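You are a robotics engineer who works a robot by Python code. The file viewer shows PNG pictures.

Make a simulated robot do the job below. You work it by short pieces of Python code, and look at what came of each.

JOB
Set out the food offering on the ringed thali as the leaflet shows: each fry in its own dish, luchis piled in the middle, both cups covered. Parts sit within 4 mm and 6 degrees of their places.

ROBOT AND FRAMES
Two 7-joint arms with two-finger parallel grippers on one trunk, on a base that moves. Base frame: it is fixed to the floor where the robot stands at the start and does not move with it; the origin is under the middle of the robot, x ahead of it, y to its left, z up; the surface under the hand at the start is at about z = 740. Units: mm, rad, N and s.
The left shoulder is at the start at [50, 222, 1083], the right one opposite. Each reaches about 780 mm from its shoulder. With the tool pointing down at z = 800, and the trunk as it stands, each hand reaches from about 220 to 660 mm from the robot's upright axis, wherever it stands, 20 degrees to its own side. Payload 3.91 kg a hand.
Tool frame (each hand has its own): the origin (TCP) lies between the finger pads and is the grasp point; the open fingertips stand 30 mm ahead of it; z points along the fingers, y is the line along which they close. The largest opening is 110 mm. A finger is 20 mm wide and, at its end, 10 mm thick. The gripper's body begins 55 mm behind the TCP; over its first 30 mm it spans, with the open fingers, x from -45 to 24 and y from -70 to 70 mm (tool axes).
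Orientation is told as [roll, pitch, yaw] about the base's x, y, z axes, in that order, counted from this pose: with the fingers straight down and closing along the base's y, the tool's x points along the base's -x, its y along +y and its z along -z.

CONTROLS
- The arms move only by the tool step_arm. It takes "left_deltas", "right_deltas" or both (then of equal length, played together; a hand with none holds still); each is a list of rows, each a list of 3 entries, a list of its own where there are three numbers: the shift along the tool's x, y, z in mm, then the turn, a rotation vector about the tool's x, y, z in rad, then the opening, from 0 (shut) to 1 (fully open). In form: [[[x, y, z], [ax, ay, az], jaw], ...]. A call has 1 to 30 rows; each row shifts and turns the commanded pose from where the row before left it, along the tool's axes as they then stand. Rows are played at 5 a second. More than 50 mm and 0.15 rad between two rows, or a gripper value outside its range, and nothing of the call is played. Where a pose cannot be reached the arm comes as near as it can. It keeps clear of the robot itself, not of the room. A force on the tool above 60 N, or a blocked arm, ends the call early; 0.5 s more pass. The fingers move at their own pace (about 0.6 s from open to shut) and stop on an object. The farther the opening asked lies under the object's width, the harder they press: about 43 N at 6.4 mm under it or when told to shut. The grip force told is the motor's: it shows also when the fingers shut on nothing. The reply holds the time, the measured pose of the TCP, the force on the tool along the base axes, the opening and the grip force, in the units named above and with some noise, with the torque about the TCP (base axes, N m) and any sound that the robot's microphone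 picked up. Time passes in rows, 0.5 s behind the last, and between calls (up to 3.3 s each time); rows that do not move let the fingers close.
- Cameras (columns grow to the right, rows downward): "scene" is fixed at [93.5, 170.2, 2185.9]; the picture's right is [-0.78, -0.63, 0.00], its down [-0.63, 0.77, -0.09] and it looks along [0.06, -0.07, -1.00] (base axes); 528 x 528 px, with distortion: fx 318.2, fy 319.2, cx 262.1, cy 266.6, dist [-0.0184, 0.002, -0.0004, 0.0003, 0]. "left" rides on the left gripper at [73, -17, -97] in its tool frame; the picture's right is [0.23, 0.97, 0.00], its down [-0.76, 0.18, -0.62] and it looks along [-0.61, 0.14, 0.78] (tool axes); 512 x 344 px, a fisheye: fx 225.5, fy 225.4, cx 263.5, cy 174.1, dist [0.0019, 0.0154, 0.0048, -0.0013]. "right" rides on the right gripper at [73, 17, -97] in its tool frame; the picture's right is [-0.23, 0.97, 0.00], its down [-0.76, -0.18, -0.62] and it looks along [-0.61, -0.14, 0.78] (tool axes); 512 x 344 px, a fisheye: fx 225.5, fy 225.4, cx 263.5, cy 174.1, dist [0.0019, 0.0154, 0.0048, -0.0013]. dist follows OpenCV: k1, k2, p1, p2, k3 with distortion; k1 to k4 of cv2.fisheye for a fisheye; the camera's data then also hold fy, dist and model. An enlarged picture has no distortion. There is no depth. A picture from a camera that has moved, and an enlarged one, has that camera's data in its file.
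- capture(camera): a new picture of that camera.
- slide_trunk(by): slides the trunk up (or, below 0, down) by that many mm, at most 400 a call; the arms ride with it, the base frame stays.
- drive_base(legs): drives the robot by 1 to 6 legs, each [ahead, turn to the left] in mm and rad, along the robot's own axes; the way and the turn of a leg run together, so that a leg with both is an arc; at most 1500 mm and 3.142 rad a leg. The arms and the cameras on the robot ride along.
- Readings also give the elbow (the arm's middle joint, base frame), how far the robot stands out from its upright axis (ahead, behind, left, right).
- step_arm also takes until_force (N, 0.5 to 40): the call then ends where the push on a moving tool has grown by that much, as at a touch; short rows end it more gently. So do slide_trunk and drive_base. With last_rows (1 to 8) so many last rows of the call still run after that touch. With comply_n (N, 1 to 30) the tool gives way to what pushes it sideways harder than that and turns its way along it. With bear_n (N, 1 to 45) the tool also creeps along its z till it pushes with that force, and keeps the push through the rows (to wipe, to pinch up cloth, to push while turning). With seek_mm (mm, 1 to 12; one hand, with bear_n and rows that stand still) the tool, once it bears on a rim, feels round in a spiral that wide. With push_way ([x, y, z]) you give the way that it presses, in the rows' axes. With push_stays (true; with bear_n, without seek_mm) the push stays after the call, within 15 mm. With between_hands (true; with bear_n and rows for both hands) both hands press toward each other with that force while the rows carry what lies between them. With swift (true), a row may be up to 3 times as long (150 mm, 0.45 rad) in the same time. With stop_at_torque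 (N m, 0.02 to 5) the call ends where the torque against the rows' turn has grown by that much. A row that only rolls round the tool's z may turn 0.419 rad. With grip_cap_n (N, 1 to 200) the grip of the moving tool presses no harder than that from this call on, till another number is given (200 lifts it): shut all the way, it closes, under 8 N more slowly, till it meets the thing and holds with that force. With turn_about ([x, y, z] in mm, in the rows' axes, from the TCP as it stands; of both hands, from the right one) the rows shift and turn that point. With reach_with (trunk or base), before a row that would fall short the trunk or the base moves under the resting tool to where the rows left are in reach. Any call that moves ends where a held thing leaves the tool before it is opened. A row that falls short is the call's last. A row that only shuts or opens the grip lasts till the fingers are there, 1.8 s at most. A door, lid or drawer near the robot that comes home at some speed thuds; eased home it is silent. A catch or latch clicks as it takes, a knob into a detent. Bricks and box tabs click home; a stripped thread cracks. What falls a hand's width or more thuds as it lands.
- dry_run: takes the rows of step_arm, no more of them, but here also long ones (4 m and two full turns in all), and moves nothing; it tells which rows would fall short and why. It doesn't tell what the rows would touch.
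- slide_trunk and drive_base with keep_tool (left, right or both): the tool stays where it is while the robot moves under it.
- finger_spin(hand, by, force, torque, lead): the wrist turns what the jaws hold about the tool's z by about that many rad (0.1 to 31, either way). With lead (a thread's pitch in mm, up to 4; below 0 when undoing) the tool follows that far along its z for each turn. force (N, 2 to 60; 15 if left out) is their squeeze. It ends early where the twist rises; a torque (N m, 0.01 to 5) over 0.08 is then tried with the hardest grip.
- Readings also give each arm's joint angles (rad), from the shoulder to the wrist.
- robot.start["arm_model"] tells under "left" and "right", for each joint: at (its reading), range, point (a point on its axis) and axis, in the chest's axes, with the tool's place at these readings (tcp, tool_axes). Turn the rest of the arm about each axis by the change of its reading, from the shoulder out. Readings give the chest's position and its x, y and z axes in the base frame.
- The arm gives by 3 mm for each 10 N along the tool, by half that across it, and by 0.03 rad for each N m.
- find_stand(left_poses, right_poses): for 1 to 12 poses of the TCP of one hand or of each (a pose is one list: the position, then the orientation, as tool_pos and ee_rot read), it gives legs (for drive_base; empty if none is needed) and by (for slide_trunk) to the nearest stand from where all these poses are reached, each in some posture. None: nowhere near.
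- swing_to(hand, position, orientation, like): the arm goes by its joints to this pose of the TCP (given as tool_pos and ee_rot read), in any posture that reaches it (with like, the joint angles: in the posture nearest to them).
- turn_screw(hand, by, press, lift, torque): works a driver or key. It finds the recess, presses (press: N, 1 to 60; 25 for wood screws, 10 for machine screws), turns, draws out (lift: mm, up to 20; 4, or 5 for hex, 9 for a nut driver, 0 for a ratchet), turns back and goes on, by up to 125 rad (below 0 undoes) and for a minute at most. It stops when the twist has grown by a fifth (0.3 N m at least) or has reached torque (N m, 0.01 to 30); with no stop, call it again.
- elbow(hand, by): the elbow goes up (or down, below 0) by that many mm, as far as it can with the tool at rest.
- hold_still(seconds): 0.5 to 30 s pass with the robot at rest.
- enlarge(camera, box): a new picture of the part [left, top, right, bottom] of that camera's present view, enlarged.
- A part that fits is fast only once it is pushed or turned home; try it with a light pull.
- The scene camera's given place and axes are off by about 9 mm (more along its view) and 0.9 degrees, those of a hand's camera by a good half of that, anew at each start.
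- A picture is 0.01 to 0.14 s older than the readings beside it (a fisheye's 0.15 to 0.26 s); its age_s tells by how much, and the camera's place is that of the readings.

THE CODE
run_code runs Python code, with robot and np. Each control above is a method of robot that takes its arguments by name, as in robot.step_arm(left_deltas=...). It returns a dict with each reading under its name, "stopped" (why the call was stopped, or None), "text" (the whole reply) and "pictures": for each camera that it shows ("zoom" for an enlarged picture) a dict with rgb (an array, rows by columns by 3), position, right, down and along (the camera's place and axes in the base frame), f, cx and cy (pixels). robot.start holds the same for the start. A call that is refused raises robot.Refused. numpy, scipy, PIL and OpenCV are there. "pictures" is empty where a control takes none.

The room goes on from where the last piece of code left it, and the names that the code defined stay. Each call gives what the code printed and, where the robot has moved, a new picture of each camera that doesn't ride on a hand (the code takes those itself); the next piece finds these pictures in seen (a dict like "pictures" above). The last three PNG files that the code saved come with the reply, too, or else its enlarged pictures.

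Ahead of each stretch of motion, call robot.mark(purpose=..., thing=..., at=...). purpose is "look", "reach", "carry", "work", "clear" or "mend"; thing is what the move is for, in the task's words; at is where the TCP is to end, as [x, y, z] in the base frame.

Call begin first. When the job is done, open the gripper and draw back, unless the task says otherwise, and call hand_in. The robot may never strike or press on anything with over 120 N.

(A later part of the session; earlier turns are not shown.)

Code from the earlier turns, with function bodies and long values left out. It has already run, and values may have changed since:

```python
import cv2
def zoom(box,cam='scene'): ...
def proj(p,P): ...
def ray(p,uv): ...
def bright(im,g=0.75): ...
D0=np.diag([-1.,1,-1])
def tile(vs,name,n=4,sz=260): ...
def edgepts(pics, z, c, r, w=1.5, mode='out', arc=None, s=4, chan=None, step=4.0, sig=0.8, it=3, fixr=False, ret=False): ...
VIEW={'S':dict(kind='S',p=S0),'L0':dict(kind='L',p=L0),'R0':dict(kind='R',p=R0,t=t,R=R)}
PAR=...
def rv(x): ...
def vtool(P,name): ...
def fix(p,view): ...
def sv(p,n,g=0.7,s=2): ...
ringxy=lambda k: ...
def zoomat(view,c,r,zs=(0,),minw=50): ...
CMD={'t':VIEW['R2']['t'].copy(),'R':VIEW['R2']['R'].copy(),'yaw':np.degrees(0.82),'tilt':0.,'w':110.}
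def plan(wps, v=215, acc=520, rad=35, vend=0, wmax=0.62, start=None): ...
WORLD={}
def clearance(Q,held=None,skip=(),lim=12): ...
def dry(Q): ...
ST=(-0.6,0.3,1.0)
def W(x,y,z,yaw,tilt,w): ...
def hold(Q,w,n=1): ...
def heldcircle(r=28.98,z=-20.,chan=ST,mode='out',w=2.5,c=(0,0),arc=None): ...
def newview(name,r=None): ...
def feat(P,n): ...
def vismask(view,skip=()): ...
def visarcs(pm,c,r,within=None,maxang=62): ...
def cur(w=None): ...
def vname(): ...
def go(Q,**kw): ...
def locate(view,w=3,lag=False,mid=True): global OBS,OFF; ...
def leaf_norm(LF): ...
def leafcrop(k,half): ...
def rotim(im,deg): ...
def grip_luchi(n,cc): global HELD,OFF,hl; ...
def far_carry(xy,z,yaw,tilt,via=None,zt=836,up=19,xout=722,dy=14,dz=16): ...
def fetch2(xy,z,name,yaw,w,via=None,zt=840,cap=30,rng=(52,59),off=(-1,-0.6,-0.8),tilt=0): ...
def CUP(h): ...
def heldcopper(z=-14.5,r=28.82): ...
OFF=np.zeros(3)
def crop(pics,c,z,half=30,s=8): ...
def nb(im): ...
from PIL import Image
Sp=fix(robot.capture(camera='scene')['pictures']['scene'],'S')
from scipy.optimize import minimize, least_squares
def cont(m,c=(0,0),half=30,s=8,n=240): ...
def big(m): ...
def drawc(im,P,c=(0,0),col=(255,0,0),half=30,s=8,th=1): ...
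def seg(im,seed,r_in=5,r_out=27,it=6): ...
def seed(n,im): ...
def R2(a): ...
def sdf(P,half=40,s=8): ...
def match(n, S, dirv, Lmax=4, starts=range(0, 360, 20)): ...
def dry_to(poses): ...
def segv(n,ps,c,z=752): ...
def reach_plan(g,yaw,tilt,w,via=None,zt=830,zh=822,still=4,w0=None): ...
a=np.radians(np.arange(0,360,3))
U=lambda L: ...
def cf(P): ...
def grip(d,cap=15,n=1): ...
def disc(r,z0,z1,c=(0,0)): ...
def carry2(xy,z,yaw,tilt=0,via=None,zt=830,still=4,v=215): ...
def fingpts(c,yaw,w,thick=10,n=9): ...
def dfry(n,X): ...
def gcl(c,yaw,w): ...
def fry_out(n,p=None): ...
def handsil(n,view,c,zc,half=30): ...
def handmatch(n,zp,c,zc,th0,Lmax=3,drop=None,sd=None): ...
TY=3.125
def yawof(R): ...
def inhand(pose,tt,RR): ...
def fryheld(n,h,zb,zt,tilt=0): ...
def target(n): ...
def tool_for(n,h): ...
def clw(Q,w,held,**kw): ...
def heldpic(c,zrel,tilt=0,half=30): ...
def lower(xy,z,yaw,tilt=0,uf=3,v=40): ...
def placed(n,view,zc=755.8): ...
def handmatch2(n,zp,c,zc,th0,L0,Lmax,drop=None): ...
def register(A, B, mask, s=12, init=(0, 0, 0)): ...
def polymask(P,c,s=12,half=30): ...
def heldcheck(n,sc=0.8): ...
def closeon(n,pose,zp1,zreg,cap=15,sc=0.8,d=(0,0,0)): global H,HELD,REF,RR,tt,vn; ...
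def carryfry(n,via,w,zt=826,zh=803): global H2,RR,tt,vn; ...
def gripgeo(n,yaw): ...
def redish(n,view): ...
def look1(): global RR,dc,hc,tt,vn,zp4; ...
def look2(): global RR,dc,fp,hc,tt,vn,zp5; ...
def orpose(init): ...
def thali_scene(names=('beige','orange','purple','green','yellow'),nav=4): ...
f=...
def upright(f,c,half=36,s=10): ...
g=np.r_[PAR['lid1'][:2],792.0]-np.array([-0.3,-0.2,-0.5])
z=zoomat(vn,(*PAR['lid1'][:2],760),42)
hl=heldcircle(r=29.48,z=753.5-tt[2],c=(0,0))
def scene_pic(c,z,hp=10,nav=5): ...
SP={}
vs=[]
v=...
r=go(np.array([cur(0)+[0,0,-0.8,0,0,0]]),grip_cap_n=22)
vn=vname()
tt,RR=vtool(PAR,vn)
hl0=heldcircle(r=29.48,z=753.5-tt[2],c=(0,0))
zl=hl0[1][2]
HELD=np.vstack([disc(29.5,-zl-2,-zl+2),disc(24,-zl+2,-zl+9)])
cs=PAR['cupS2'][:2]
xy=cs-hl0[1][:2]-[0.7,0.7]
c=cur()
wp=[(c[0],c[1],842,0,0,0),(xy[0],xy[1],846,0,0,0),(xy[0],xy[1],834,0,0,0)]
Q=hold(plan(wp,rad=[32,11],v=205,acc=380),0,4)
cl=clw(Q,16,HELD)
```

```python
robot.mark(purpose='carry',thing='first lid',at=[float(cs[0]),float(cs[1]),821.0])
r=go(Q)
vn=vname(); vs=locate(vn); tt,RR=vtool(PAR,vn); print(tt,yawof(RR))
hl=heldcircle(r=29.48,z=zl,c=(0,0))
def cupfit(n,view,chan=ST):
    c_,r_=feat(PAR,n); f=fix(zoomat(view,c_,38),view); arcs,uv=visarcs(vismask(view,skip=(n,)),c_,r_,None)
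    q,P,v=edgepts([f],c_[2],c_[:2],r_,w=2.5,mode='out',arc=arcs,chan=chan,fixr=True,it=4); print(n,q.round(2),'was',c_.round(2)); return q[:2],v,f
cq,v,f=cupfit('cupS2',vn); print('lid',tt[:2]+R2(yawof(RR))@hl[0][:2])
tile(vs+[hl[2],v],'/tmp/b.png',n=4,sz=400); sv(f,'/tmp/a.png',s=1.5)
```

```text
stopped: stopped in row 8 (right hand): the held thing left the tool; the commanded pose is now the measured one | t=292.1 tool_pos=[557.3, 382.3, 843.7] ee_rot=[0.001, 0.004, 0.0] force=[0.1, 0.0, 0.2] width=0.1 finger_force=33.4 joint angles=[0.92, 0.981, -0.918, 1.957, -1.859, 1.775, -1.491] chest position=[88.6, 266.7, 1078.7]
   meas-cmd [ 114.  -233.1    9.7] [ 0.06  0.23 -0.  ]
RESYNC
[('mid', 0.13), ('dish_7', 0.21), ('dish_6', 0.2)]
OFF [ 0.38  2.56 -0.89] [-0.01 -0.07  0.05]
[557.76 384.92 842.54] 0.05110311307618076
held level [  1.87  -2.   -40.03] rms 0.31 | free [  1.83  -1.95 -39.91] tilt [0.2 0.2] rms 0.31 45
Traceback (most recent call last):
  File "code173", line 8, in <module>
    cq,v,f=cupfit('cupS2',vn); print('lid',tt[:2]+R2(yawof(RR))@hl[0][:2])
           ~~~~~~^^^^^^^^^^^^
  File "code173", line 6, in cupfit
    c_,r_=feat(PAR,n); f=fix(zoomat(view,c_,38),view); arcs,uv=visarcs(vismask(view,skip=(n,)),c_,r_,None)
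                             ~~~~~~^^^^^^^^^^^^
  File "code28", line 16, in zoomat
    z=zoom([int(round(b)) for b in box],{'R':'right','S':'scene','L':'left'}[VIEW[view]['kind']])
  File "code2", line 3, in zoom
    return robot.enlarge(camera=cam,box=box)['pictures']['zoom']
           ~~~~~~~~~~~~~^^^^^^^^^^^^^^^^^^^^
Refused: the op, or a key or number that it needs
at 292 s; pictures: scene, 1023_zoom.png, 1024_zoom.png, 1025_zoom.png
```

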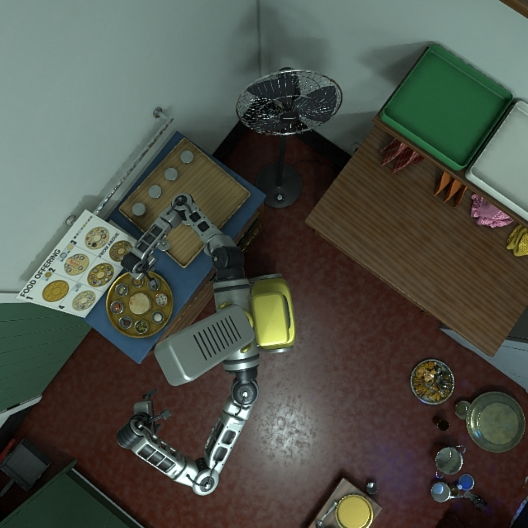

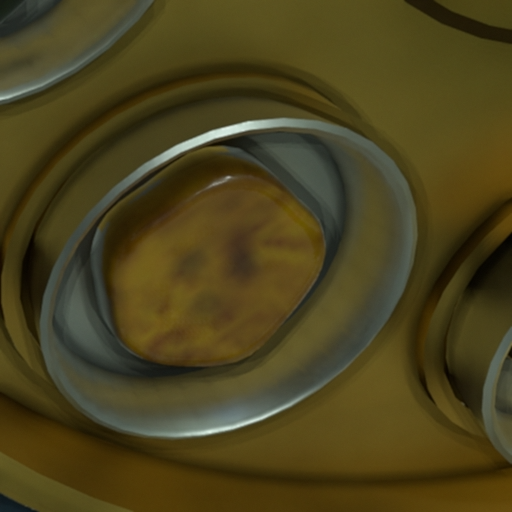

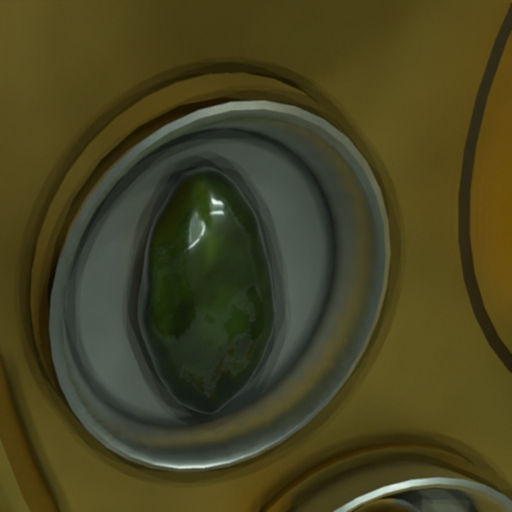

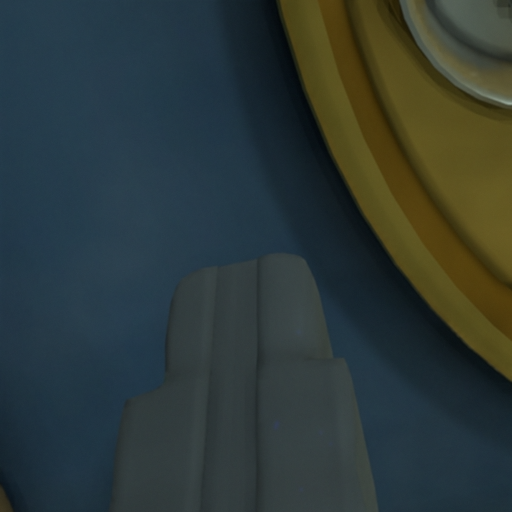

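```python
HELD=None; print(r['text'].splitlines()[-3:], [l for l in r['text'].splitlines() if 'sound' in l or 'hear' in l])
p_=robot.capture(camera='right')['pictures']['right']; sv(p_,'/tmp/a.png',s=2)
zs=fix(zoom([120,215,208,303]),'S'); sv(zs,'/tmp/b.png',s=1.7,g=0.8); print(Q[:9].round(1))
```

```text
['chest axes: [[0.6823, 0.731, -0.0005], [-0.731, 0.6823, -0.0006], [-0.0001, 0.0008, 1.0]]', 'stops so far: 2, the hardest at 62 N', 'stopped in row 8 (right hand): the held thing left the tool; the commanded pose is now the measured one'] []
[[618.8 257.9 800.6   0.    0.    0. ]
 [618.1 259.5 823.2   0.    0.    0. ]
 [611.3 273.2 839.8   0.    0.    0. ]
 [597.2 302.  842.5   0.    0.    0. ]
 [579.8 337.3 842.9   0.    0.    0. ]
 [562.4 372.7 843.3   0.    0.    0. ]
 [545.1 408.1 843.7   0.    0.    0. ]
 [527.7 443.4 844.1   0.    0.    0. ]
 [510.3 478.8 844.5   0.    0.    0. ]]
at 292 s; pictures: a.png, b.png
```

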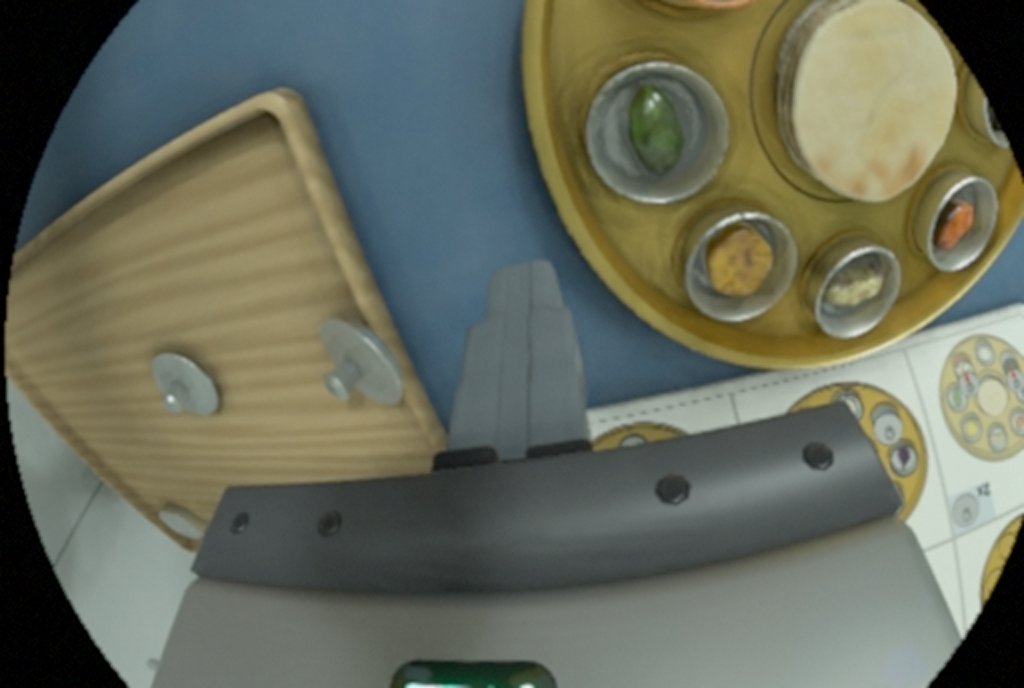

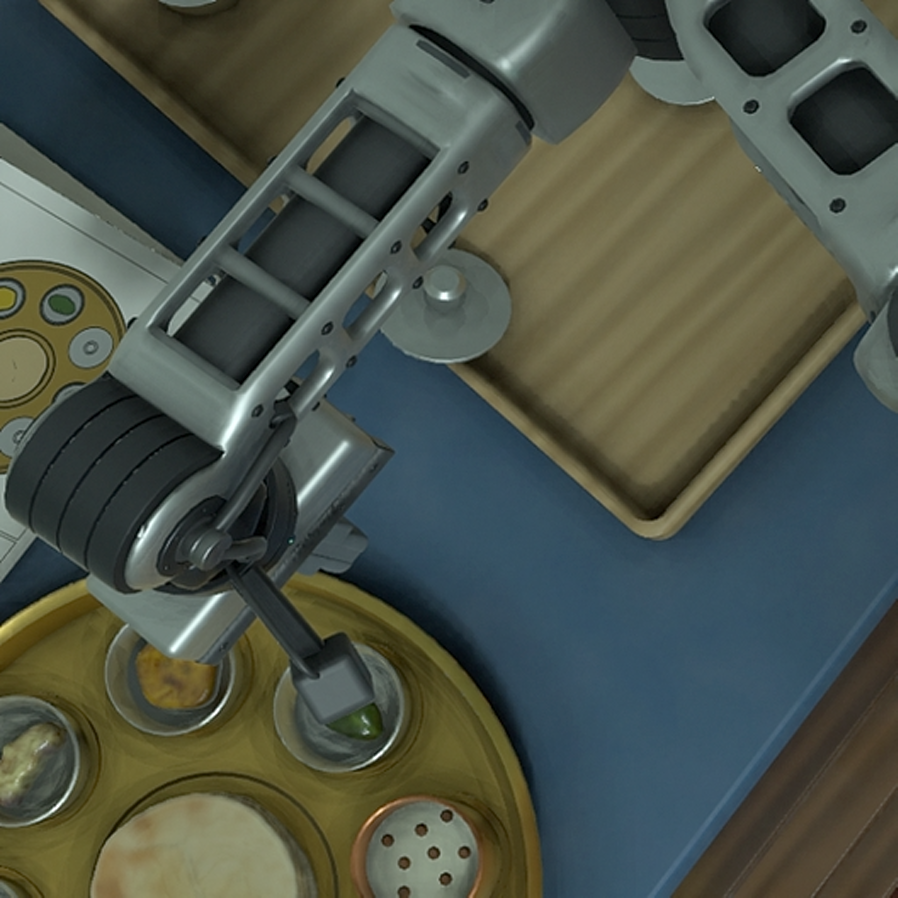

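```python
VIEW[vn]['z']=VIEW[vn].get('z',[])
zh=fix(zoom([152,150,210,208],'right'),vn)
uv=proj(Sp,np.array([[612,275,760.]]))[0]; print(uv)
zsc=scene_pic((612,275),760,hp=10)
sv(zh,'/tmp/a.png',s=1.5,g=0.8); sv(zsc,'/tmp/b.png',s=1.5,g=0.8); print(zh['rgb'].shape,zsc['rgb'].shape,OFF,PAR['v_'+vn])
```

```text
[163.54 243.59]
(512, 512, 3) (528, 528, 3) [ 0.38  2.56 -0.89] [ 0.46  2.46 -0.97 -0.   -0.    0.  ]
at 292 s; pictures: a.png, b.png
```

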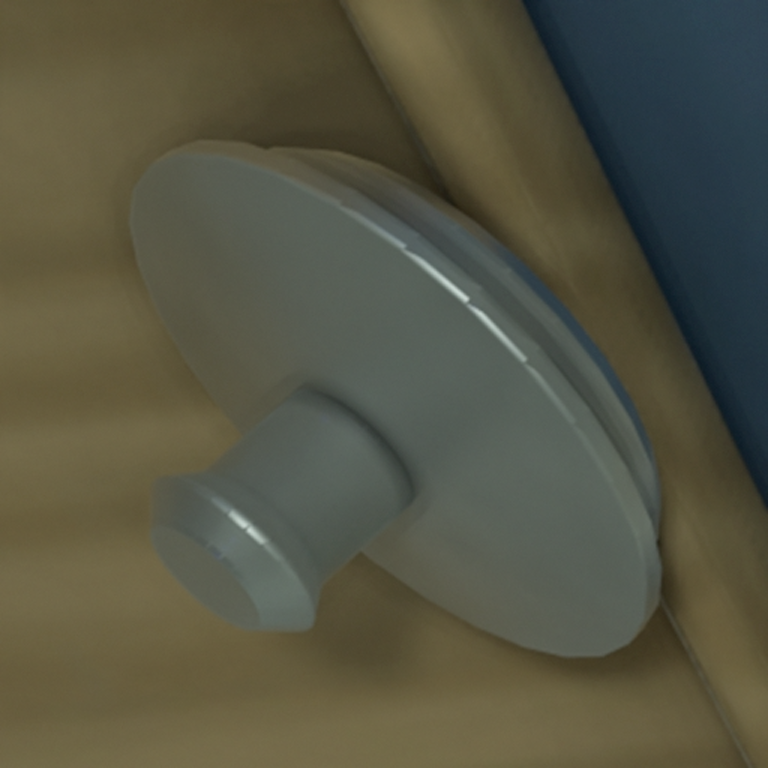

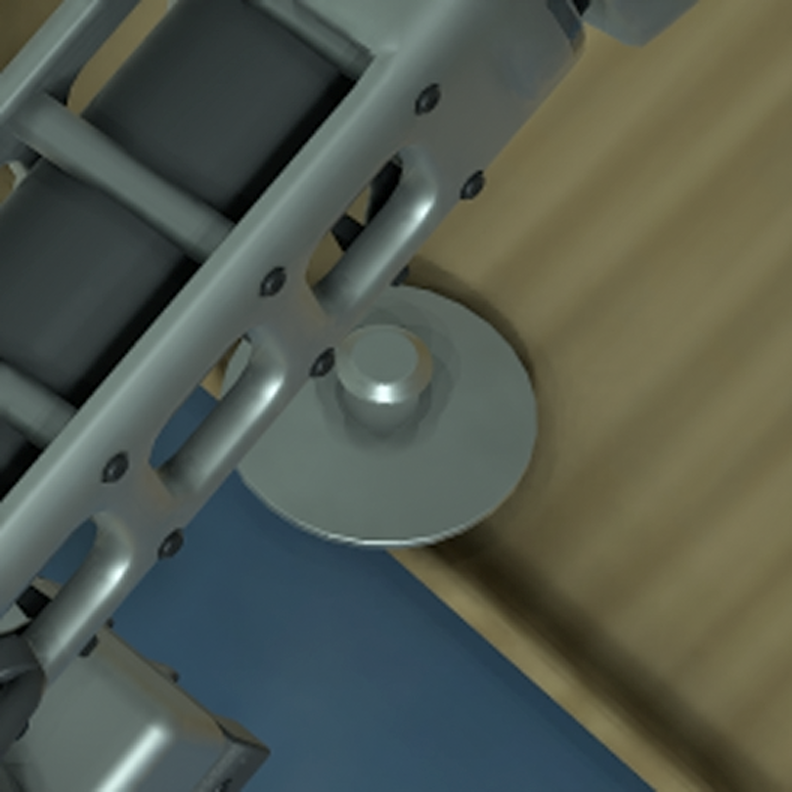

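```python
Uh=lambda L:(np.array(L,float)+0.5)/1.5-0.5
eh=Uh([(131,222),(136,190),(155,165),(182,152),(220,155),(280,174),(342,205),(405,248),(470,303),(527,362),(575,422),(614,483),(640,540),(648,590),(636,630),(610,653),(570,657),(520,646),(460,620),(400,584),(365,556),(240,432),(195,370),(160,310),(138,260)])
es=Uh([(410,287),(450,298),(490,323),(520,360),(536,405),(534,445),(515,485),(480,517),(430,538),(375,543),(320,534),(272,510),(243,478)])
kh=Uh([(155,537),(165,526),(190,536),(222,560),(250,592),(260,620),(247,630),(215,615),(180,586),(160,558)])
ks=Uh([(353,357),(360,338),(385,328),(410,338),(418,358),(408,378),(385,385),(362,377)])
def onplane(p,uv,c,n):
    D=ray(p,uv); o=np.asarray(p['position']); return o+D*(((c-o)@n)/(D@n))[:,None]
def fres(x):
    n=np.array([x[3],x[4],1]); n/=np.linalg.norm(n); c=x[:3]; k=c+n*x[5]
    return np.r_[np.linalg.norm(onplane(zh,eh,c,n)-c,axis=1)-29.48,np.linalg.norm(onplane(zsc,es,c,n)-c,axis=1)-29.48,np.linalg.norm(onplane(zh,kh,k,n)-k,axis=1)-x[6],np.linalg.norm(onplane(zsc,ks,k,n)-k,axis=1)-x[6]]
b=least_squares(fres,[612,272,760,0,-0.3,21,6],loss='soft_l1',f_scale=0.3); print(b.x.round(3),np.std(b.fun).round(2))
LC=b.x[:3]; LN=np.array([b.x[3],b.x[4],1]); LN/=np.linalg.norm(LN); lt=np.degrees(np.arccos(LN[2])); laz=np.degrees(np.arctan2(LN[1],LN[0])); print('lean',lt,'toward',laz)
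# profile of the lid from the side view
d=LC-zh['position']; u=np.cross(LN,d); u/=np.linalg.norm(u)
def ring(rr_,h_): v_=np.cross(LN,u); return LC+LN*h_+rr_*(np.cos(a)[:,None]*u+np.sin(a)[:,None]*v_)
im=cv2.resize(bright(zh['rgb'],0.7),None,fx=2,fy=2,interpolation=cv2.INTER_CUBIC)
for rr_,h_ in ((29.48,0),(29.48,-2),(26,-2),(26,-5),(22,-8.8),(7,4),(7,14.5),(9,17.5),(6,b.x[5])):
    for q in proj(zh,ring(rr_,h_))[::2]: cv2.circle(im,(int(q[0]*2+.5),int(q[1]*2+.5)),1,(255,0,0),-1)
Image.fromarray(im).save('/tmp/a.png')
```

```text
[609.35 279.78 763.53  -0.02  -0.57  21.05   6.2 ] 0.53
lean 29.745408049835834 toward -92.33948812709055
at 292 s; pictures: a.png
```

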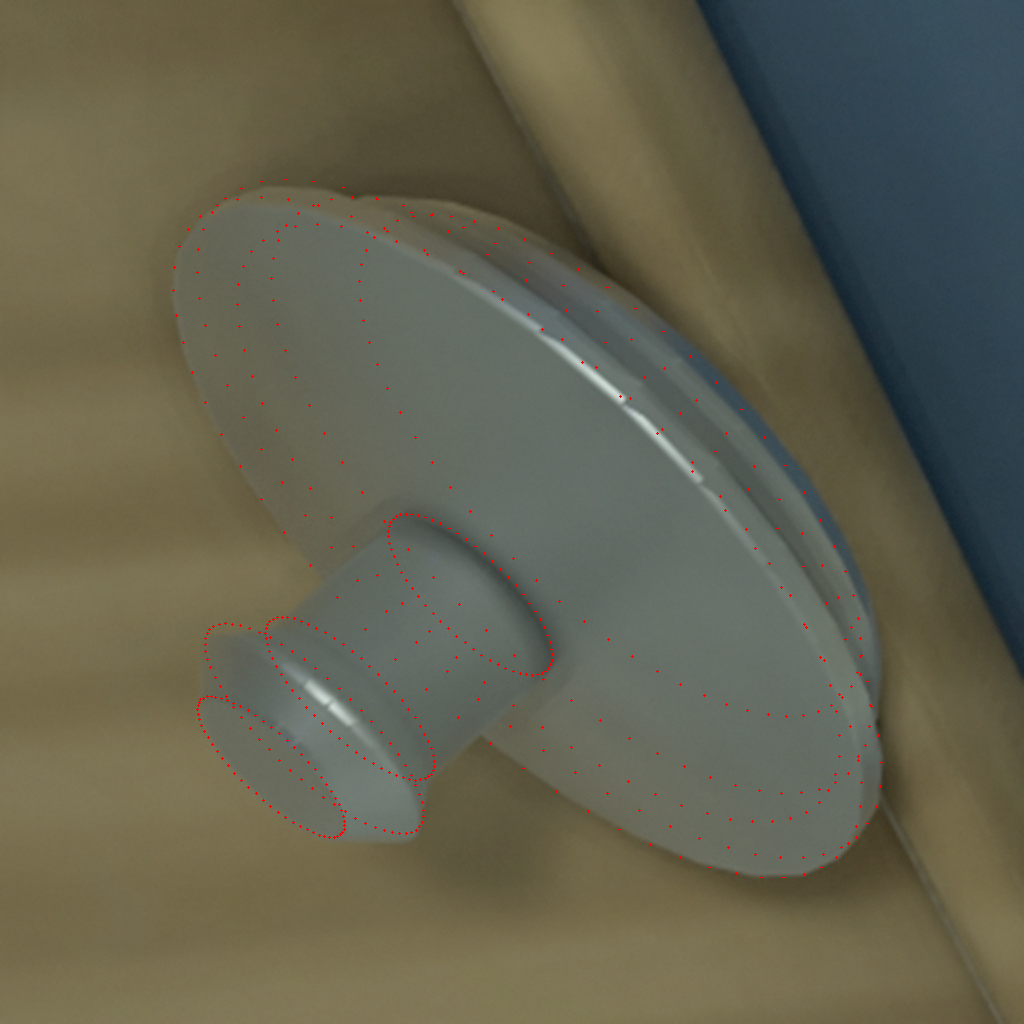

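```python
PHI=[0.0]
def Rof(yaw,tilt=0):
    Z=rv([0,0,np.radians(PHI[0])]); return rv([0,0,np.radians(yaw)])@Z@rv([0,-np.radians(tilt),0])@Z.T@D0
print(CMD); CMD['tilt']=0.0; PHI[0]=laz+180; print(Rof(0,lt)[:,2],-LN)
OL=np.array([0,0.3,0.2]); g=LC+LN*36-OL; pre=LC+LN*62-OL
WORLD['lid1k']=(*(LC+LN*18)[:2],9,(LC+LN*21)[2]+3)
wp=[(*(LC+LN*84+[-8,6,0]),0,lt,32),(*pre,0,lt,32)]
Q=hold(plan(wp,rad=[16],v=170,acc=400),32,4); Q[:,5]=32; print(len(Q),clearance(Q),dry(Q),dry(np.vstack([Q,[*g,0,lt,32]])))
print(Q.round(1))
```

```text
{'t': array([557.37, 382.36, 843.43]), 'R': array([[-1.,  0., -0.],
       [ 0.,  1.,  0.],
       [ 0.,  0., -1.]]), 'yaw': np.float64(6.212020862233431e-18), 'tilt': np.float64(-0.2291831180523422), 'w': np.float64(0.0)}
[ 0.02  0.5  -0.87] [ 0.02  0.5  -0.87]
12 {} every row is in reach every row is in reach
[[559.9 374.2 843.    0.    1.8  32. ]
 [566.3 353.1 842.    0.    6.3  32. ]
 [575.4 323.5 840.5   0.   12.7  32. ]
 [584.5 293.7 839.    0.   19.1  32. ]
 [592.7 266.9 837.6   0.   24.8  32. ]
 [599.2 249.9 834.2   0.   28.6  32. ]
 [605.7 247.4 822.7   0.   29.7  32. ]
 [608.1 248.7 817.2   0.   29.7  32. ]
 [608.1 248.7 817.2   0.   29.7  32. ]
 [608.1 248.7 817.2   0.   29.7  32. ]
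 [608.1 248.7 817.2   0.   29.7  32. ]
 [608.1 248.7 817.2   0.   29.7  32. ]]
at 292 s; pictures: scene
```

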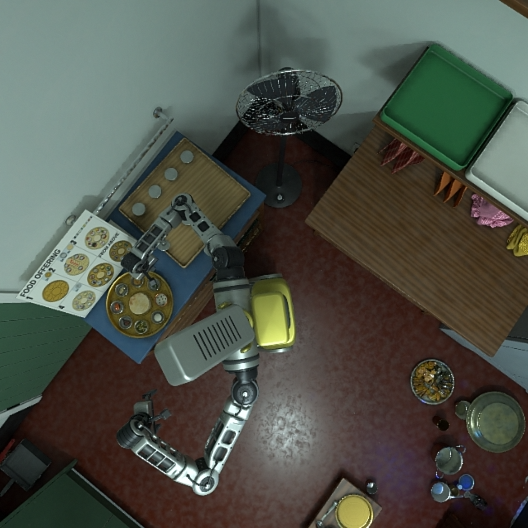

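```python
robot.mark(purpose='mend',thing='first lid',at=[float(v) for v in g])
r=go(Q,grip_cap_n=40)
vn=vname(); newview(vn); tt,RR=vtool(PAR,vn)
cl_=D0@RR.T@(LC-tt); print('expected',cl_)
hl=heldcircle(r=29.48,z=cl_[2],c=cl_[:2],w=3.5); Image.fromarray(hl[2]).save('/tmp/b.png'); sv(hl[3],'/tmp/a.png',s=1.5)
```

```text
stopped: None | t=294.5 tool_pos=[608.2, 247.7, 816.4] ee_rot=[0.513, -0.02, -0.003] force=[-0.8, 0.7, 0.1] width=31.8 finger_force=0.0 joint angles=[0.536, 1.815, -1.052, 2.072, -1.281, 0.574, -2.234] chest position=[88.7, 266.2, 1078.7]
   meas-cmd [ 0.1 -1.  -0.8] [-0.33  0.02  0.13]
expected [  0.2    1.39 -62.11]
held level [ -0.68   2.53 -61.65] rms 0.09 | free [ -0.65   2.53 -61.73] tilt [0.  0.3] rms 0.09 72
at 295 s; pictures: scene, b.png, a.png
```

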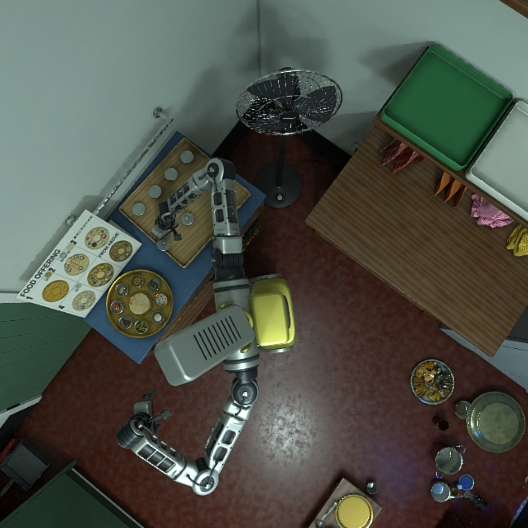

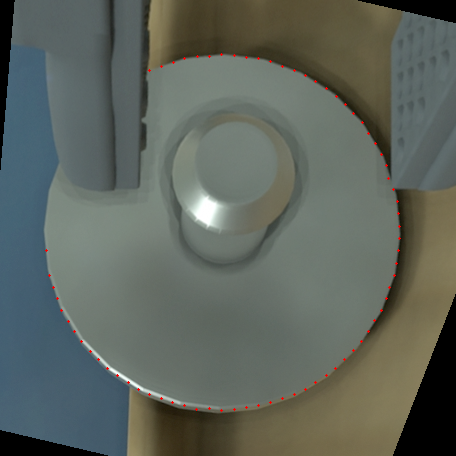

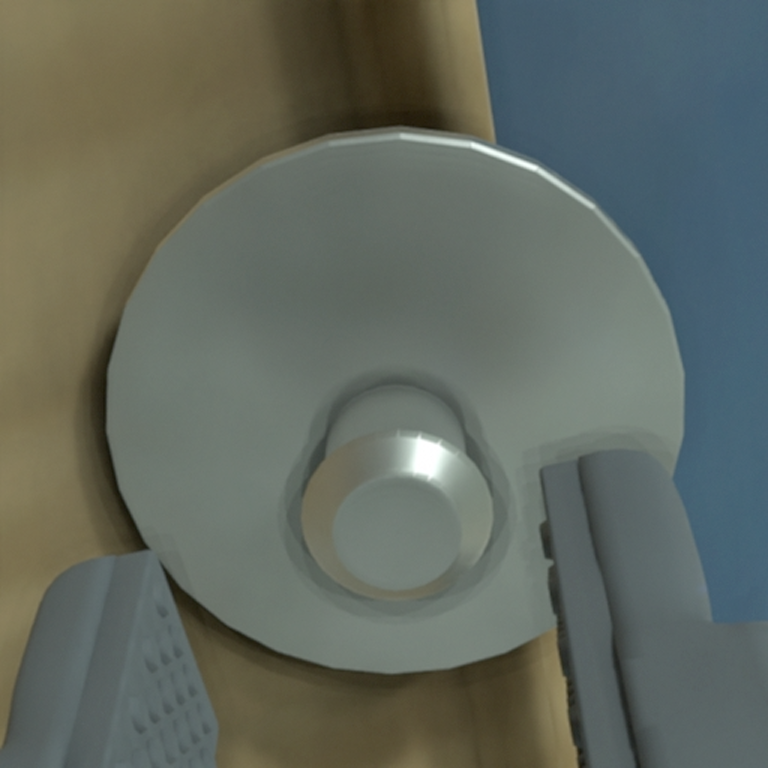

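```python
d=RR@D0@(hl[0]-np.array([0,-0.4,-36.4])); c=cur(32); e=c.copy(); e[:3]+=d; m=e.copy(); m[:3]+=LN*13
Q=hold(hold(plan([m,e],v=70,acc=250,rad=5),32,1),0,1); Q[:-1,5]=32; print(d,len(Q))
r=go(Q,grip_cap_n=40)
vn=vname(); newview(vn); tt,RR=vtool(PAR,vn)
hl0=heldcircle(r=29.48,z=-36.4,c=(0,0)); sv(hl0[3],'/tmp/a.png',s=1.5)
```

```text
[ -0.18  14.95 -20.57] 6
stopped: None | t=296.2 tool_pos=[608.7, 263.7, 795.3] ee_rot=[0.513, -0.02, -0.003] force=[0.0, 0.0, -0.6] width=15.5 finger_force=43.0 joint angles=[0.499, 1.724, -1.031, 2.044, -1.407, 0.569, -2.135] chest position=[88.7, 266.2, 1078.7]
   meas-cmd [ 0.8  0.  -1.3] [-0.33  0.02  0.13]
held level [  0.36  -0.19 -35.65] rms 0.1 | free [  0.36  -0.19 -35.65] tilt [-0. -0.] rms 0.1 59
at 296 s; pictures: scene, a.png
```

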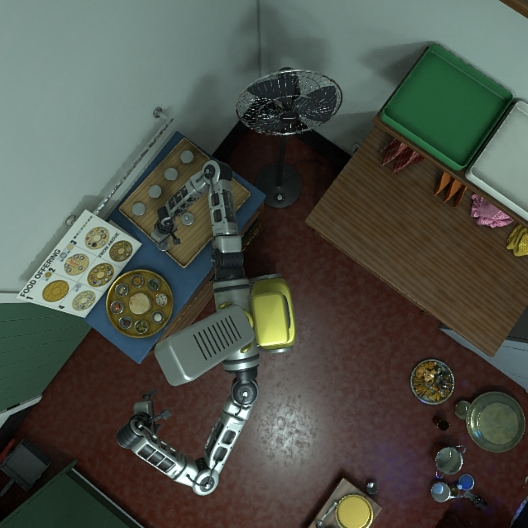

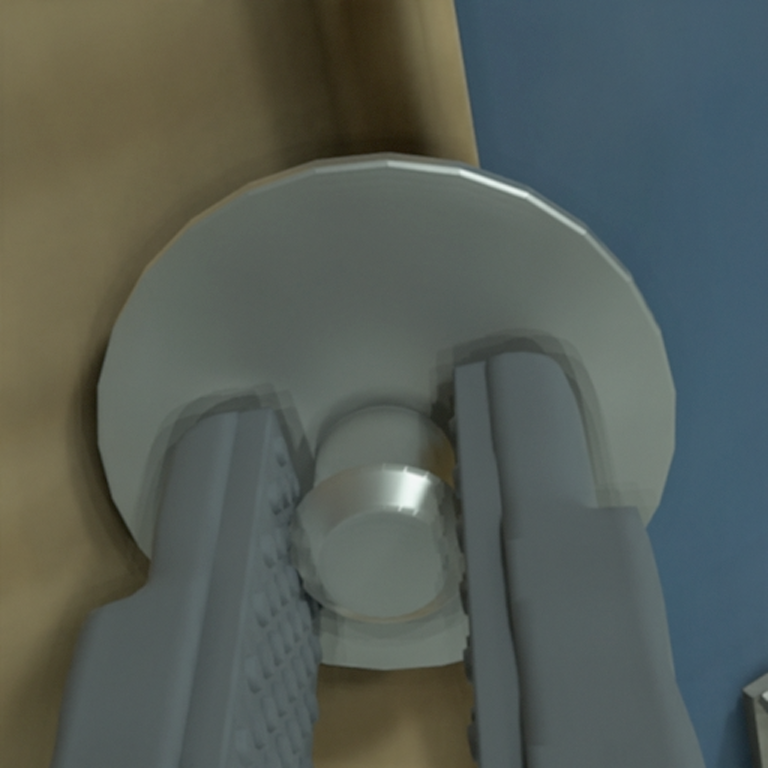

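```python
zl=hl0[0][2]; HELD=np.vstack([disc(29.5,-zl-2,-zl+2),disc(26,-zl+2,-zl+6),disc(23,-zl+6,-zl+8.8)]); WORLD.pop('lid1k',None)
xy=cs-hl0[0][:2]-[0.7,0.7]; c=cur()
wp=[(c[0],c[1]-8,c[2]+36,0,18,0),(572,340,841,0,0,0),(xy[0],xy[1],842,0,0,0),(xy[0],xy[1],831,0,0,0)]
Q=hold(plan(wp,rad=[18,40,10],v=175,acc=220),0,4); cl=clw(Q,16,HELD); print(len(Q),cl,dry(Q)); print(Q[:8].round(1))
```

```text
23 {'cupS2': (5.0, 18), 'trayrim': (4.6, 0), 'floor': (3.3, 0)} every row is in reach
[[607.9 262.8 800.4   0.   28.5   0. ]
 [607.9 260.8 809.5   0.   25.5   0. ]
 [607.4 259.  823.    0.   20.9   0. ]
 [604.2 264.7 832.1   0.   16.6   0. ]
 [597.5 280.2 835.    0.   12.8   0. ]
 [587.  304.7 837.5   0.    7.5   0. ]
 [573.7 335.4 839.9   0.    2.5   0. ]
 [559.6 366.5 841.    0.    0.1   0. ]]
at 296 s; pictures: scene
```

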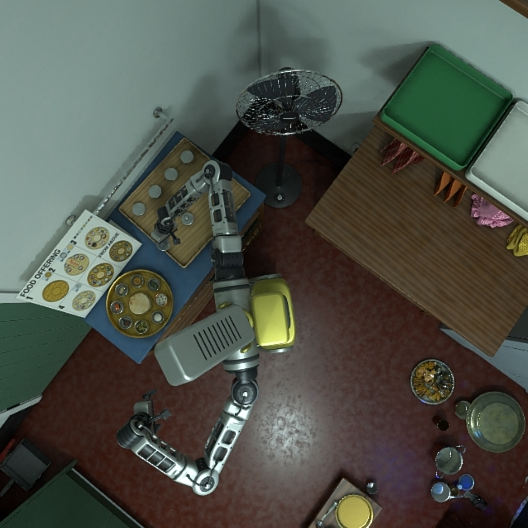

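```python
robot.mark(purpose='carry',thing='first lid',at=[float(cs[0]),float(cs[1]),818.5])
r=go(Q); PHI[0]=0.0
assert r['stopped'] is None
vn=vname(); vs=locate(vn); tt,RR=vtool(PAR,vn); print(tt,yawof(RR))
hl=heldcircle(r=29.48,z=zl,c=(0,0))
cq,v,f=cupfit('cupS2',vn); print('lid',tt[:2]+R2(yawof(RR))@hl[0][:2])
tile(vs+[hl[2],v],'/tmp/b.png',n=4,sz=400); sv(f,'/tmp/a.png',s=1.5)
```

```text
stopped: None | t=300.9 tool_pos=[442.3, 613.7, 830.8] ee_rot=[-0.002, 0.0, 0.0] force=[-0.2, 1.0, 0.2] width=15.7 finger_force=42.8 joint angles=[1.23, 0.178, -1.248, 1.285, -1.967, 1.714, -1.299] chest position=[89.2, 266.0, 1079.4]
   meas-cmd [-0.8 -1.5 -0.2] [-0.11  0.   -0.  ]
Traceback (most recent call last):
  File "code76", line 11, in locate
    solve(['v_'+view],[view]); bad={b for a,b,e in resid(PAR,[view],True) if e>0.55}
    ~~~~~^^^^^^^^^^^^^^^^^^^^
  File "code36", line 26, in solve
    q=least_squares(lambda x:np.r_[resid(un(x),views),(x-x0)*0.01],x0,x_scale='jac',max_nfev=40)
  File "code36", line 26, in <lambda>
    q=least_squares(lambda x:np.r_[resid(un(x),views),(x-x0)*0.01],x0,x_scale='jac',max_nfev=40)
                                   ~~~~~^^^^^^^^^^^^^
  File "code36", line 14, in resid
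    out.append(fres(pc,Rc,[(r,Q*np.array([w/10,g/55,1]),d) for r,Q,d in FO])/0.25)
               ~~~~^^^^^^^^^^^^^^^^^^^^^^^^^^^^^^^^^^^^^^^^^^^^^^^^^^^^^^^^^
TypeError: fres() takes 1 positional argument but 3 were given
at 301 s; pictures: scene, 1050_zoom.png, 1051_zoom.png, 1052_zoom.png
```

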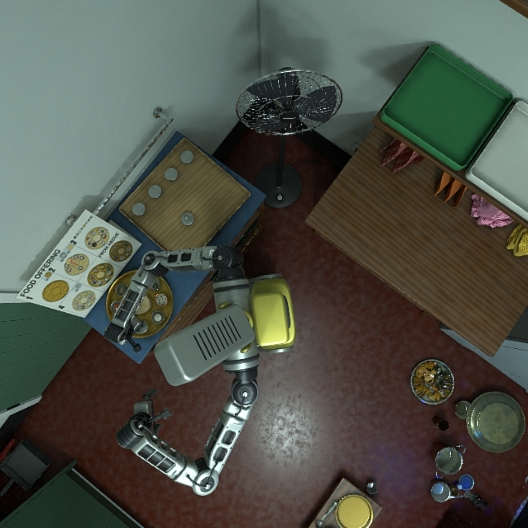

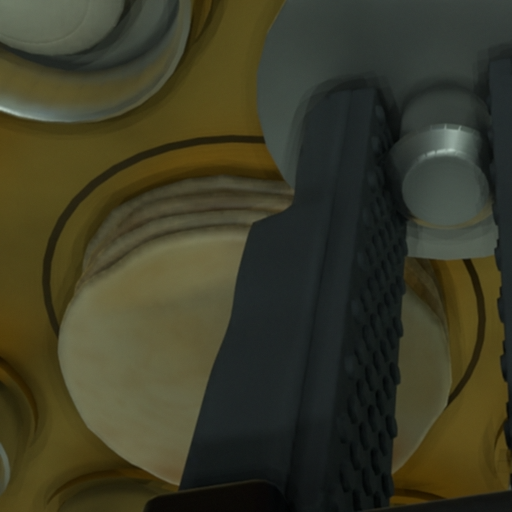

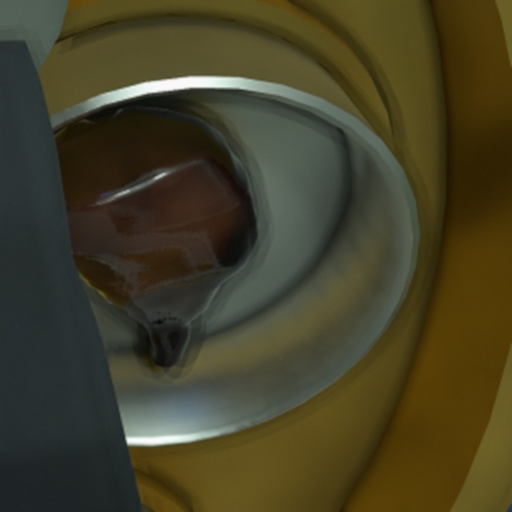

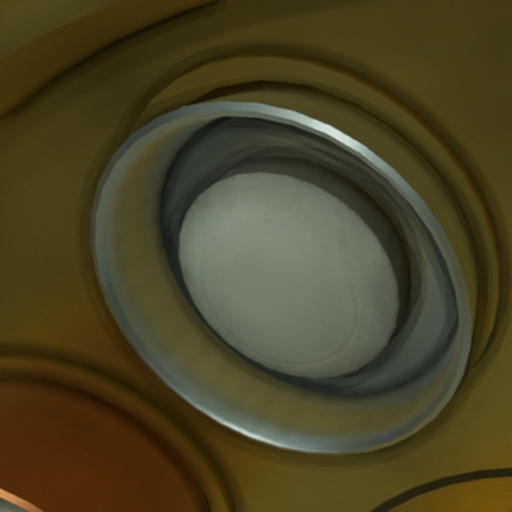

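```python
fres=lambda *a_: np.zeros(1)
vn=vname(); vs=locate(vn); tt,RR=vtool(PAR,vn); print(tt,yawof(RR))
hl=heldcircle(r=29.48,z=zl,c=(0,0))
cq,v,f=cupfit('cupS2',vn); print('lid',tt[:2]+R2(yawof(RR))@hl[0][:2])
tile(vs+[hl[2],v],'/tmp/b.png',n=5,sz=380); sv(f,'/tmp/a.png',s=1.5)
```

```text
[('mid', 0.14), ('dish_2', 0.1), ('dish_4', 0.2)]
OFF [-0.25 -0.8  -0.59] [-0.15 -0.01  0.05]
[442.81 614.42 830.41] 0.04601837449285995
held level [  0.31  -0.12 -35.63] rms 0.12 | free [  0.22  -0.09 -35.4 ] tilt [ 0.4 -0. ] rms 0.11 64
cupS2 [444.32 615.92  28.96  22.  ] was [444.12 615.74 780.3 ]
lid [443.12 614.3 ]
at 301 s; pictures: b.png, a.png
```

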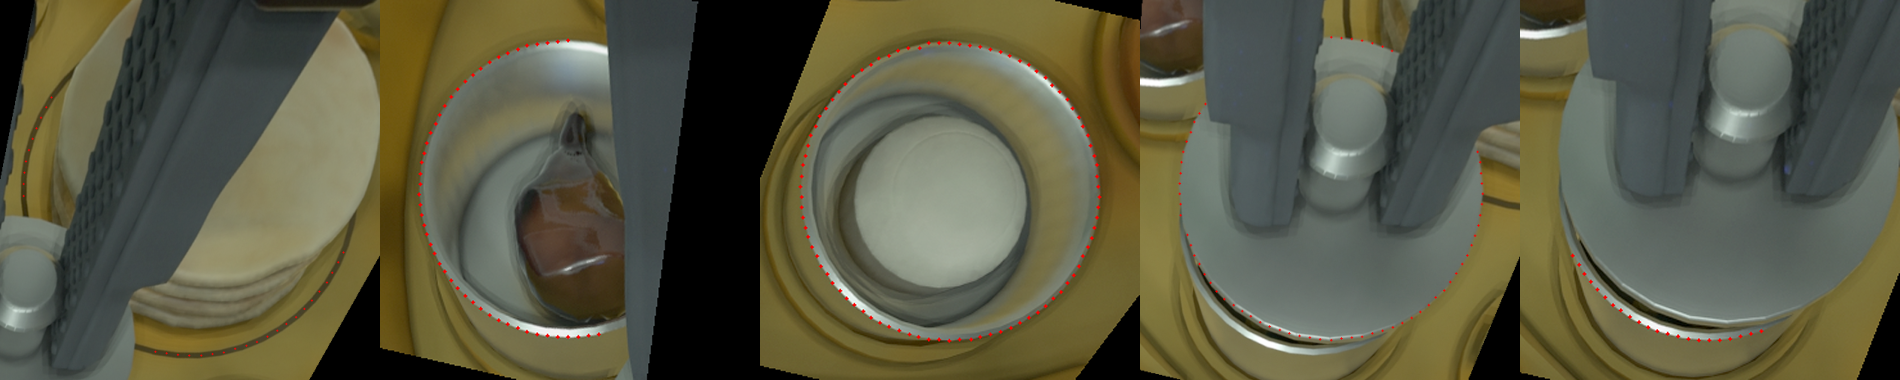

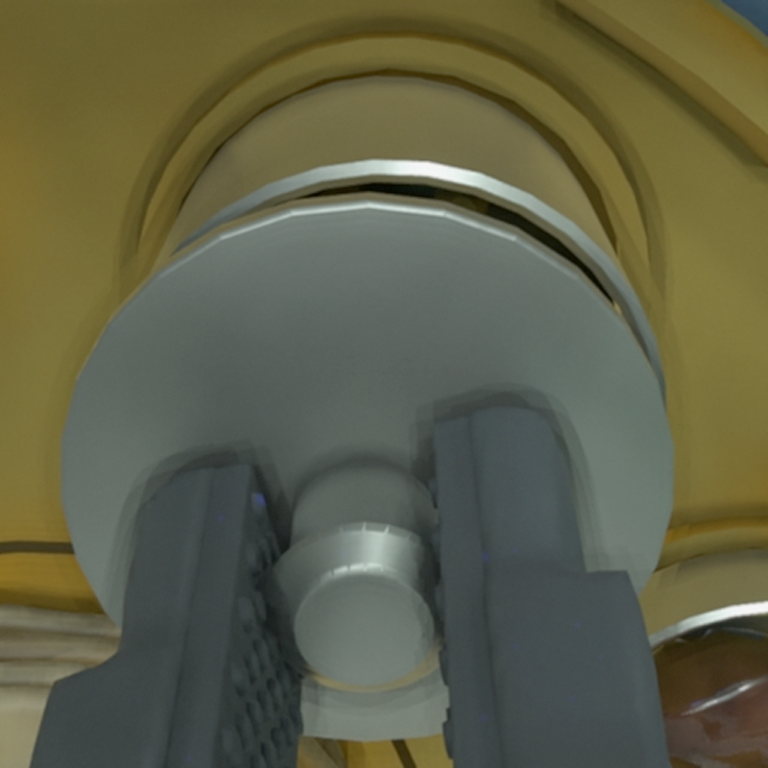

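```python
def seatlid(cxy,ztop):
    xy=cxy-R2(yawof(RR))@hl[0][:2]; w_=W(xy[0],xy[1],ztop+2-hl[0][2]-0.6,CMD['yaw'],0,0); print('move',(np.array(w_[:3])-CMD['t']).round(2))
    mid=(w_[0],w_[1],CMD['t'][2]-2.5,w_[3],0,0)
    Q=hold(plan([mid,w_],v=22,acc=120,rad=2),0,4); r=go(Q,until_force=5); print('mean force',r.get('right_mean force'),r['right_moment'],[l for l in r['text'].splitlines() if l.split(':')[0] not in r]); return r
def lidlook(n):
    global vn,tt,RR,hl
    vn=vname(); vs=locate(vn); tt,RR=vtool(PAR,vn); print(tt)
    hl=heldcircle(r=29.48,z=hl[0][2],c=hl[0][:2]); print('lid',(tt[:2]+R2(yawof(RR))@hl[0][:2]).round(2),'edge z',round(tt[2]+hl[0][2],2),'cup',PAR[n].round(2))
    sv(zoomat(vn,(*PAR[n][:2],775),42),'/tmp/a.png',s=1.5)
r=seatlid(0.5*(cq+PAR['cupS2'][:2]),780.4); lidlook('cupS2')
```

```text
move [  1.1    1.52 -12.99]
stopped: None | t=302.7 tool_pos=[443.9, 615.6, 818.0] ee_rot=[-0.002, 0.0, 0.0] force=[0.3, 0.0, -0.5] width=15.7 finger_force=42.9 joint angles=[1.216, 0.169, -1.26, 1.258, -1.979, 1.688, -1.312] chest position=[89.2, 266.0, 1079.4]
   meas-cmd [-0.3 -1.2 -0. ] [-0.11  0.    0.  ]
mean force [0.18, 0.15, 0.02] [-0.02, 0.0, 0.04] []
[('mid', 0.14), ('dish_2', 0.11), ('dish_4', 0.12)]
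OFF [-0.37 -0.31 -0.27] [-0.13 -0.01  0.04]
[443.78 616.44 817.74]
held level [  0.35  -0.14 -35.65] rms 0.09 | free [  0.26  -0.12 -35.43] tilt [ 0.4 -0.1] rms 0.08 66
lid [444.14 616.3 ] edge z 782.09 cup [444.12 615.74 780.3   28.96]
at 303 s; pictures: scene, a.png
```

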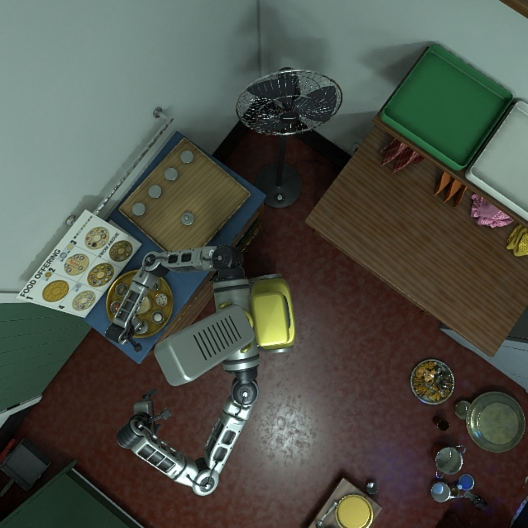

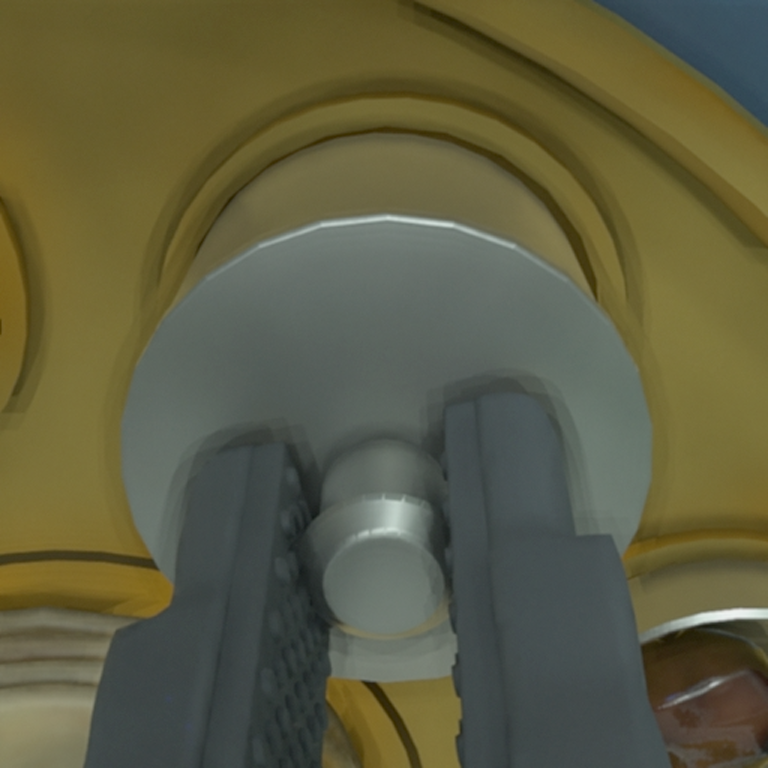

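```python
c=cur(0); Q=hold(np.array([c+[0,0,-1,0,0,0],c+[0,0,-2,0,0,0]]),0,3)
r=go(Q,until_force=6); print('mean force',r.get('right_mean force'),r['right_moment'],[l for l in r['text'].splitlines() if l.split(':')[0] not in r]); lidlook('cupS2')
```

```text
stopped: None | t=303.9 tool_pos=[444.3, 615.2, 817.8] ee_rot=[-0.005, -0.001, 0.0] force=[0.0, -1.0, 3.4] width=15.7 finger_force=42.7 joint angles=[1.216, 0.169, -1.262, 1.257, -1.979, 1.688, -1.312] chest position=[89.1, 265.8, 1079.4]
   meas-cmd [ 0.1 -1.6  1.8] [-0.29 -0.06 -0.  ]
mean force [0.22, -0.27, 2.18] [-0.07, 0.02, -0.02] []
[('mid', 0.12), ('dish_2', 0.09), ('dish_4', 0.16)]
OFF [-0.07 -0.7   1.61] [-0.25 -0.06  0.04]
[444.09 616.05 817.62]
held level [  0.35  -0.16 -35.65] rms 0.09 | free [  0.26  -0.14 -35.44] tilt [ 0.3 -0.2] rms 0.08 66
lid [444.44 615.9 ] edge z 781.97 cup [444.12 615.74 780.3   28.96]
at 304 s; pictures: scene, a.png
```

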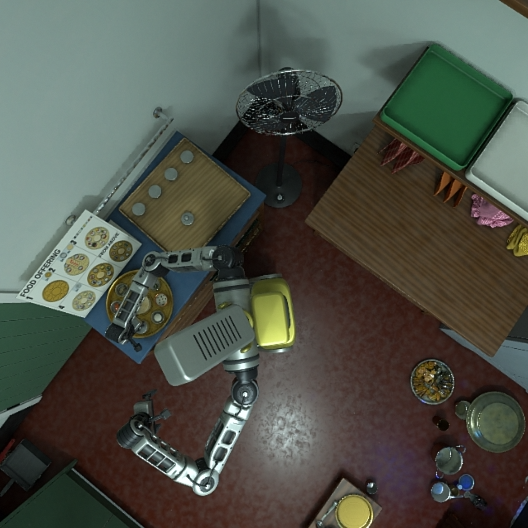

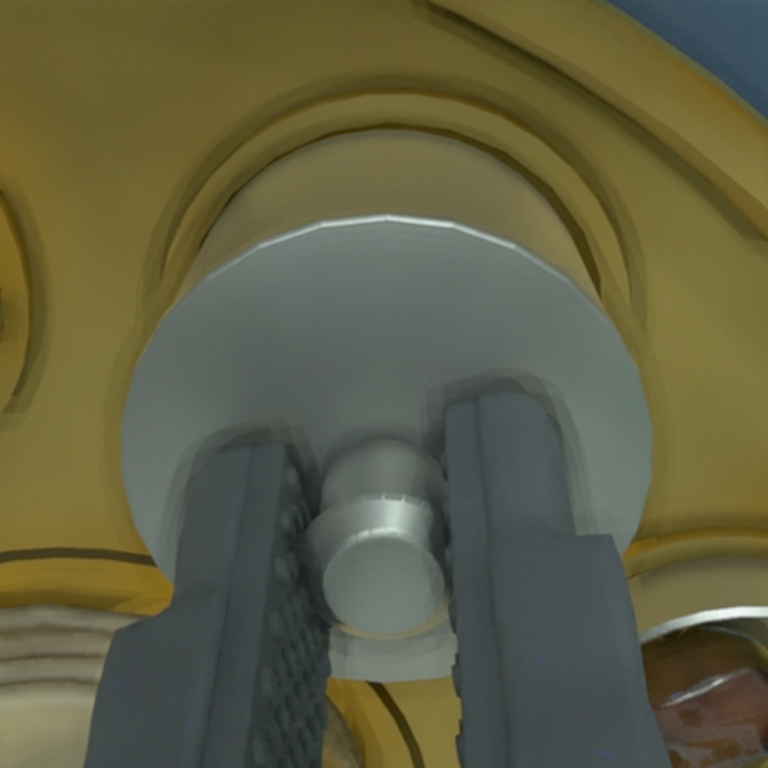

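```python
robot.mark(purpose='clear',thing='first lid',at=[float(v) for v in CMD['t']+[0,0,1.6]])
r=go(np.array([cur(32)+[0,0,1.6,0,0,0]])); HELD=None
WORLD['cupS2']=(444.2,615.8,29.5,786); WORLD['knobS']=(444.2,615.8,9,803.5)
yw=-8; g=np.r_[PAR['lid2'][:2],789.9]-np.array([0,0.5,0.2])
c=cur(); wp=[(c[0],c[1],847,0,0,32),(g[0],g[1],828,yw,0,32),(*g,yw,0,32)]
Q=hold(plan(wp,rad=[11,22],acc=450),32,4); Q[:,5]=32; cl=clearance(Q,skip=('cupS2',)); print(len(Q),cl,dry(Q),Q[:4].round(1))
assert all(v[0]>3 for v in cl.values()) and dry(Q).startswith('every row')
robot.mark(purpose='reach',thing='second lid',at=[float(PAR['lid2'][0]),float(PAR['lid2'][1]),789.9])
r=go(Q)
vn=vname(); newview(vn); tt,RR=vtool(PAR,vn)
hl=heldcircle(r=29.48,z=753.5-tt[2],c=(0,0)); sv(hl[3],'/tmp/a.png',s=1.5)
zsc=scene_pic(cs,783,hp=11); sv(zsc,'/tmp/b.png',s=1.3,g=0.8)
```

```text
stopped: None | t=304.5 tool_pos=[444.0, 615.1, 817.5] ee_rot=[-0.005, -0.001, 0.0] force=[0.0, 0.2, 0.3] width=32.6 finger_force=0.0 joint angles=[1.216, 0.169, -1.264, 1.257, -1.979, 1.689, -1.312] chest position=[89.1, 265.9, 1079.3]
   meas-cmd [-0.2 -1.7 -0.1] [-0.29 -0.06 -0.  ]
22 {'lid2': (6.7, 21), 'lid2k': (7.1, 21), 'knobS': (6.0, 0)} every row is in reach [[444.2 616.8 827.7   0.    0.   32. ]
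 [445.3 613.3 844.9  -0.1   0.   32. ]
 [452.  592.4 846.1  -0.4   0.   32. ]
 [463.4 556.7 844.7  -1.    0.   32. ]]
stopped: None | t=309.0 tool_pos=[604.1, 118.0, 790.3] ee_rot=[-0.005, 0.003, -0.141] force=[-0.8, -0.1, -1.0] width=32.6 finger_force=0.0 joint angles=[0.799, 1.883, -1.346, 2.059, -1.614, 1.018, -1.965] chest position=[89.1, 266.9, 1079.9]
   meas-cmd [ 0.1 -0.3  0.6] [-0.26  0.21 -0.08]
held level [  0.25   2.12 -35.63] rms 0.11 | free [  0.21   2.13 -35.53] tilt [ 0.1 -0.2] rms 0.11 68
at 309 s; pictures: scene, a.png, b.png
```

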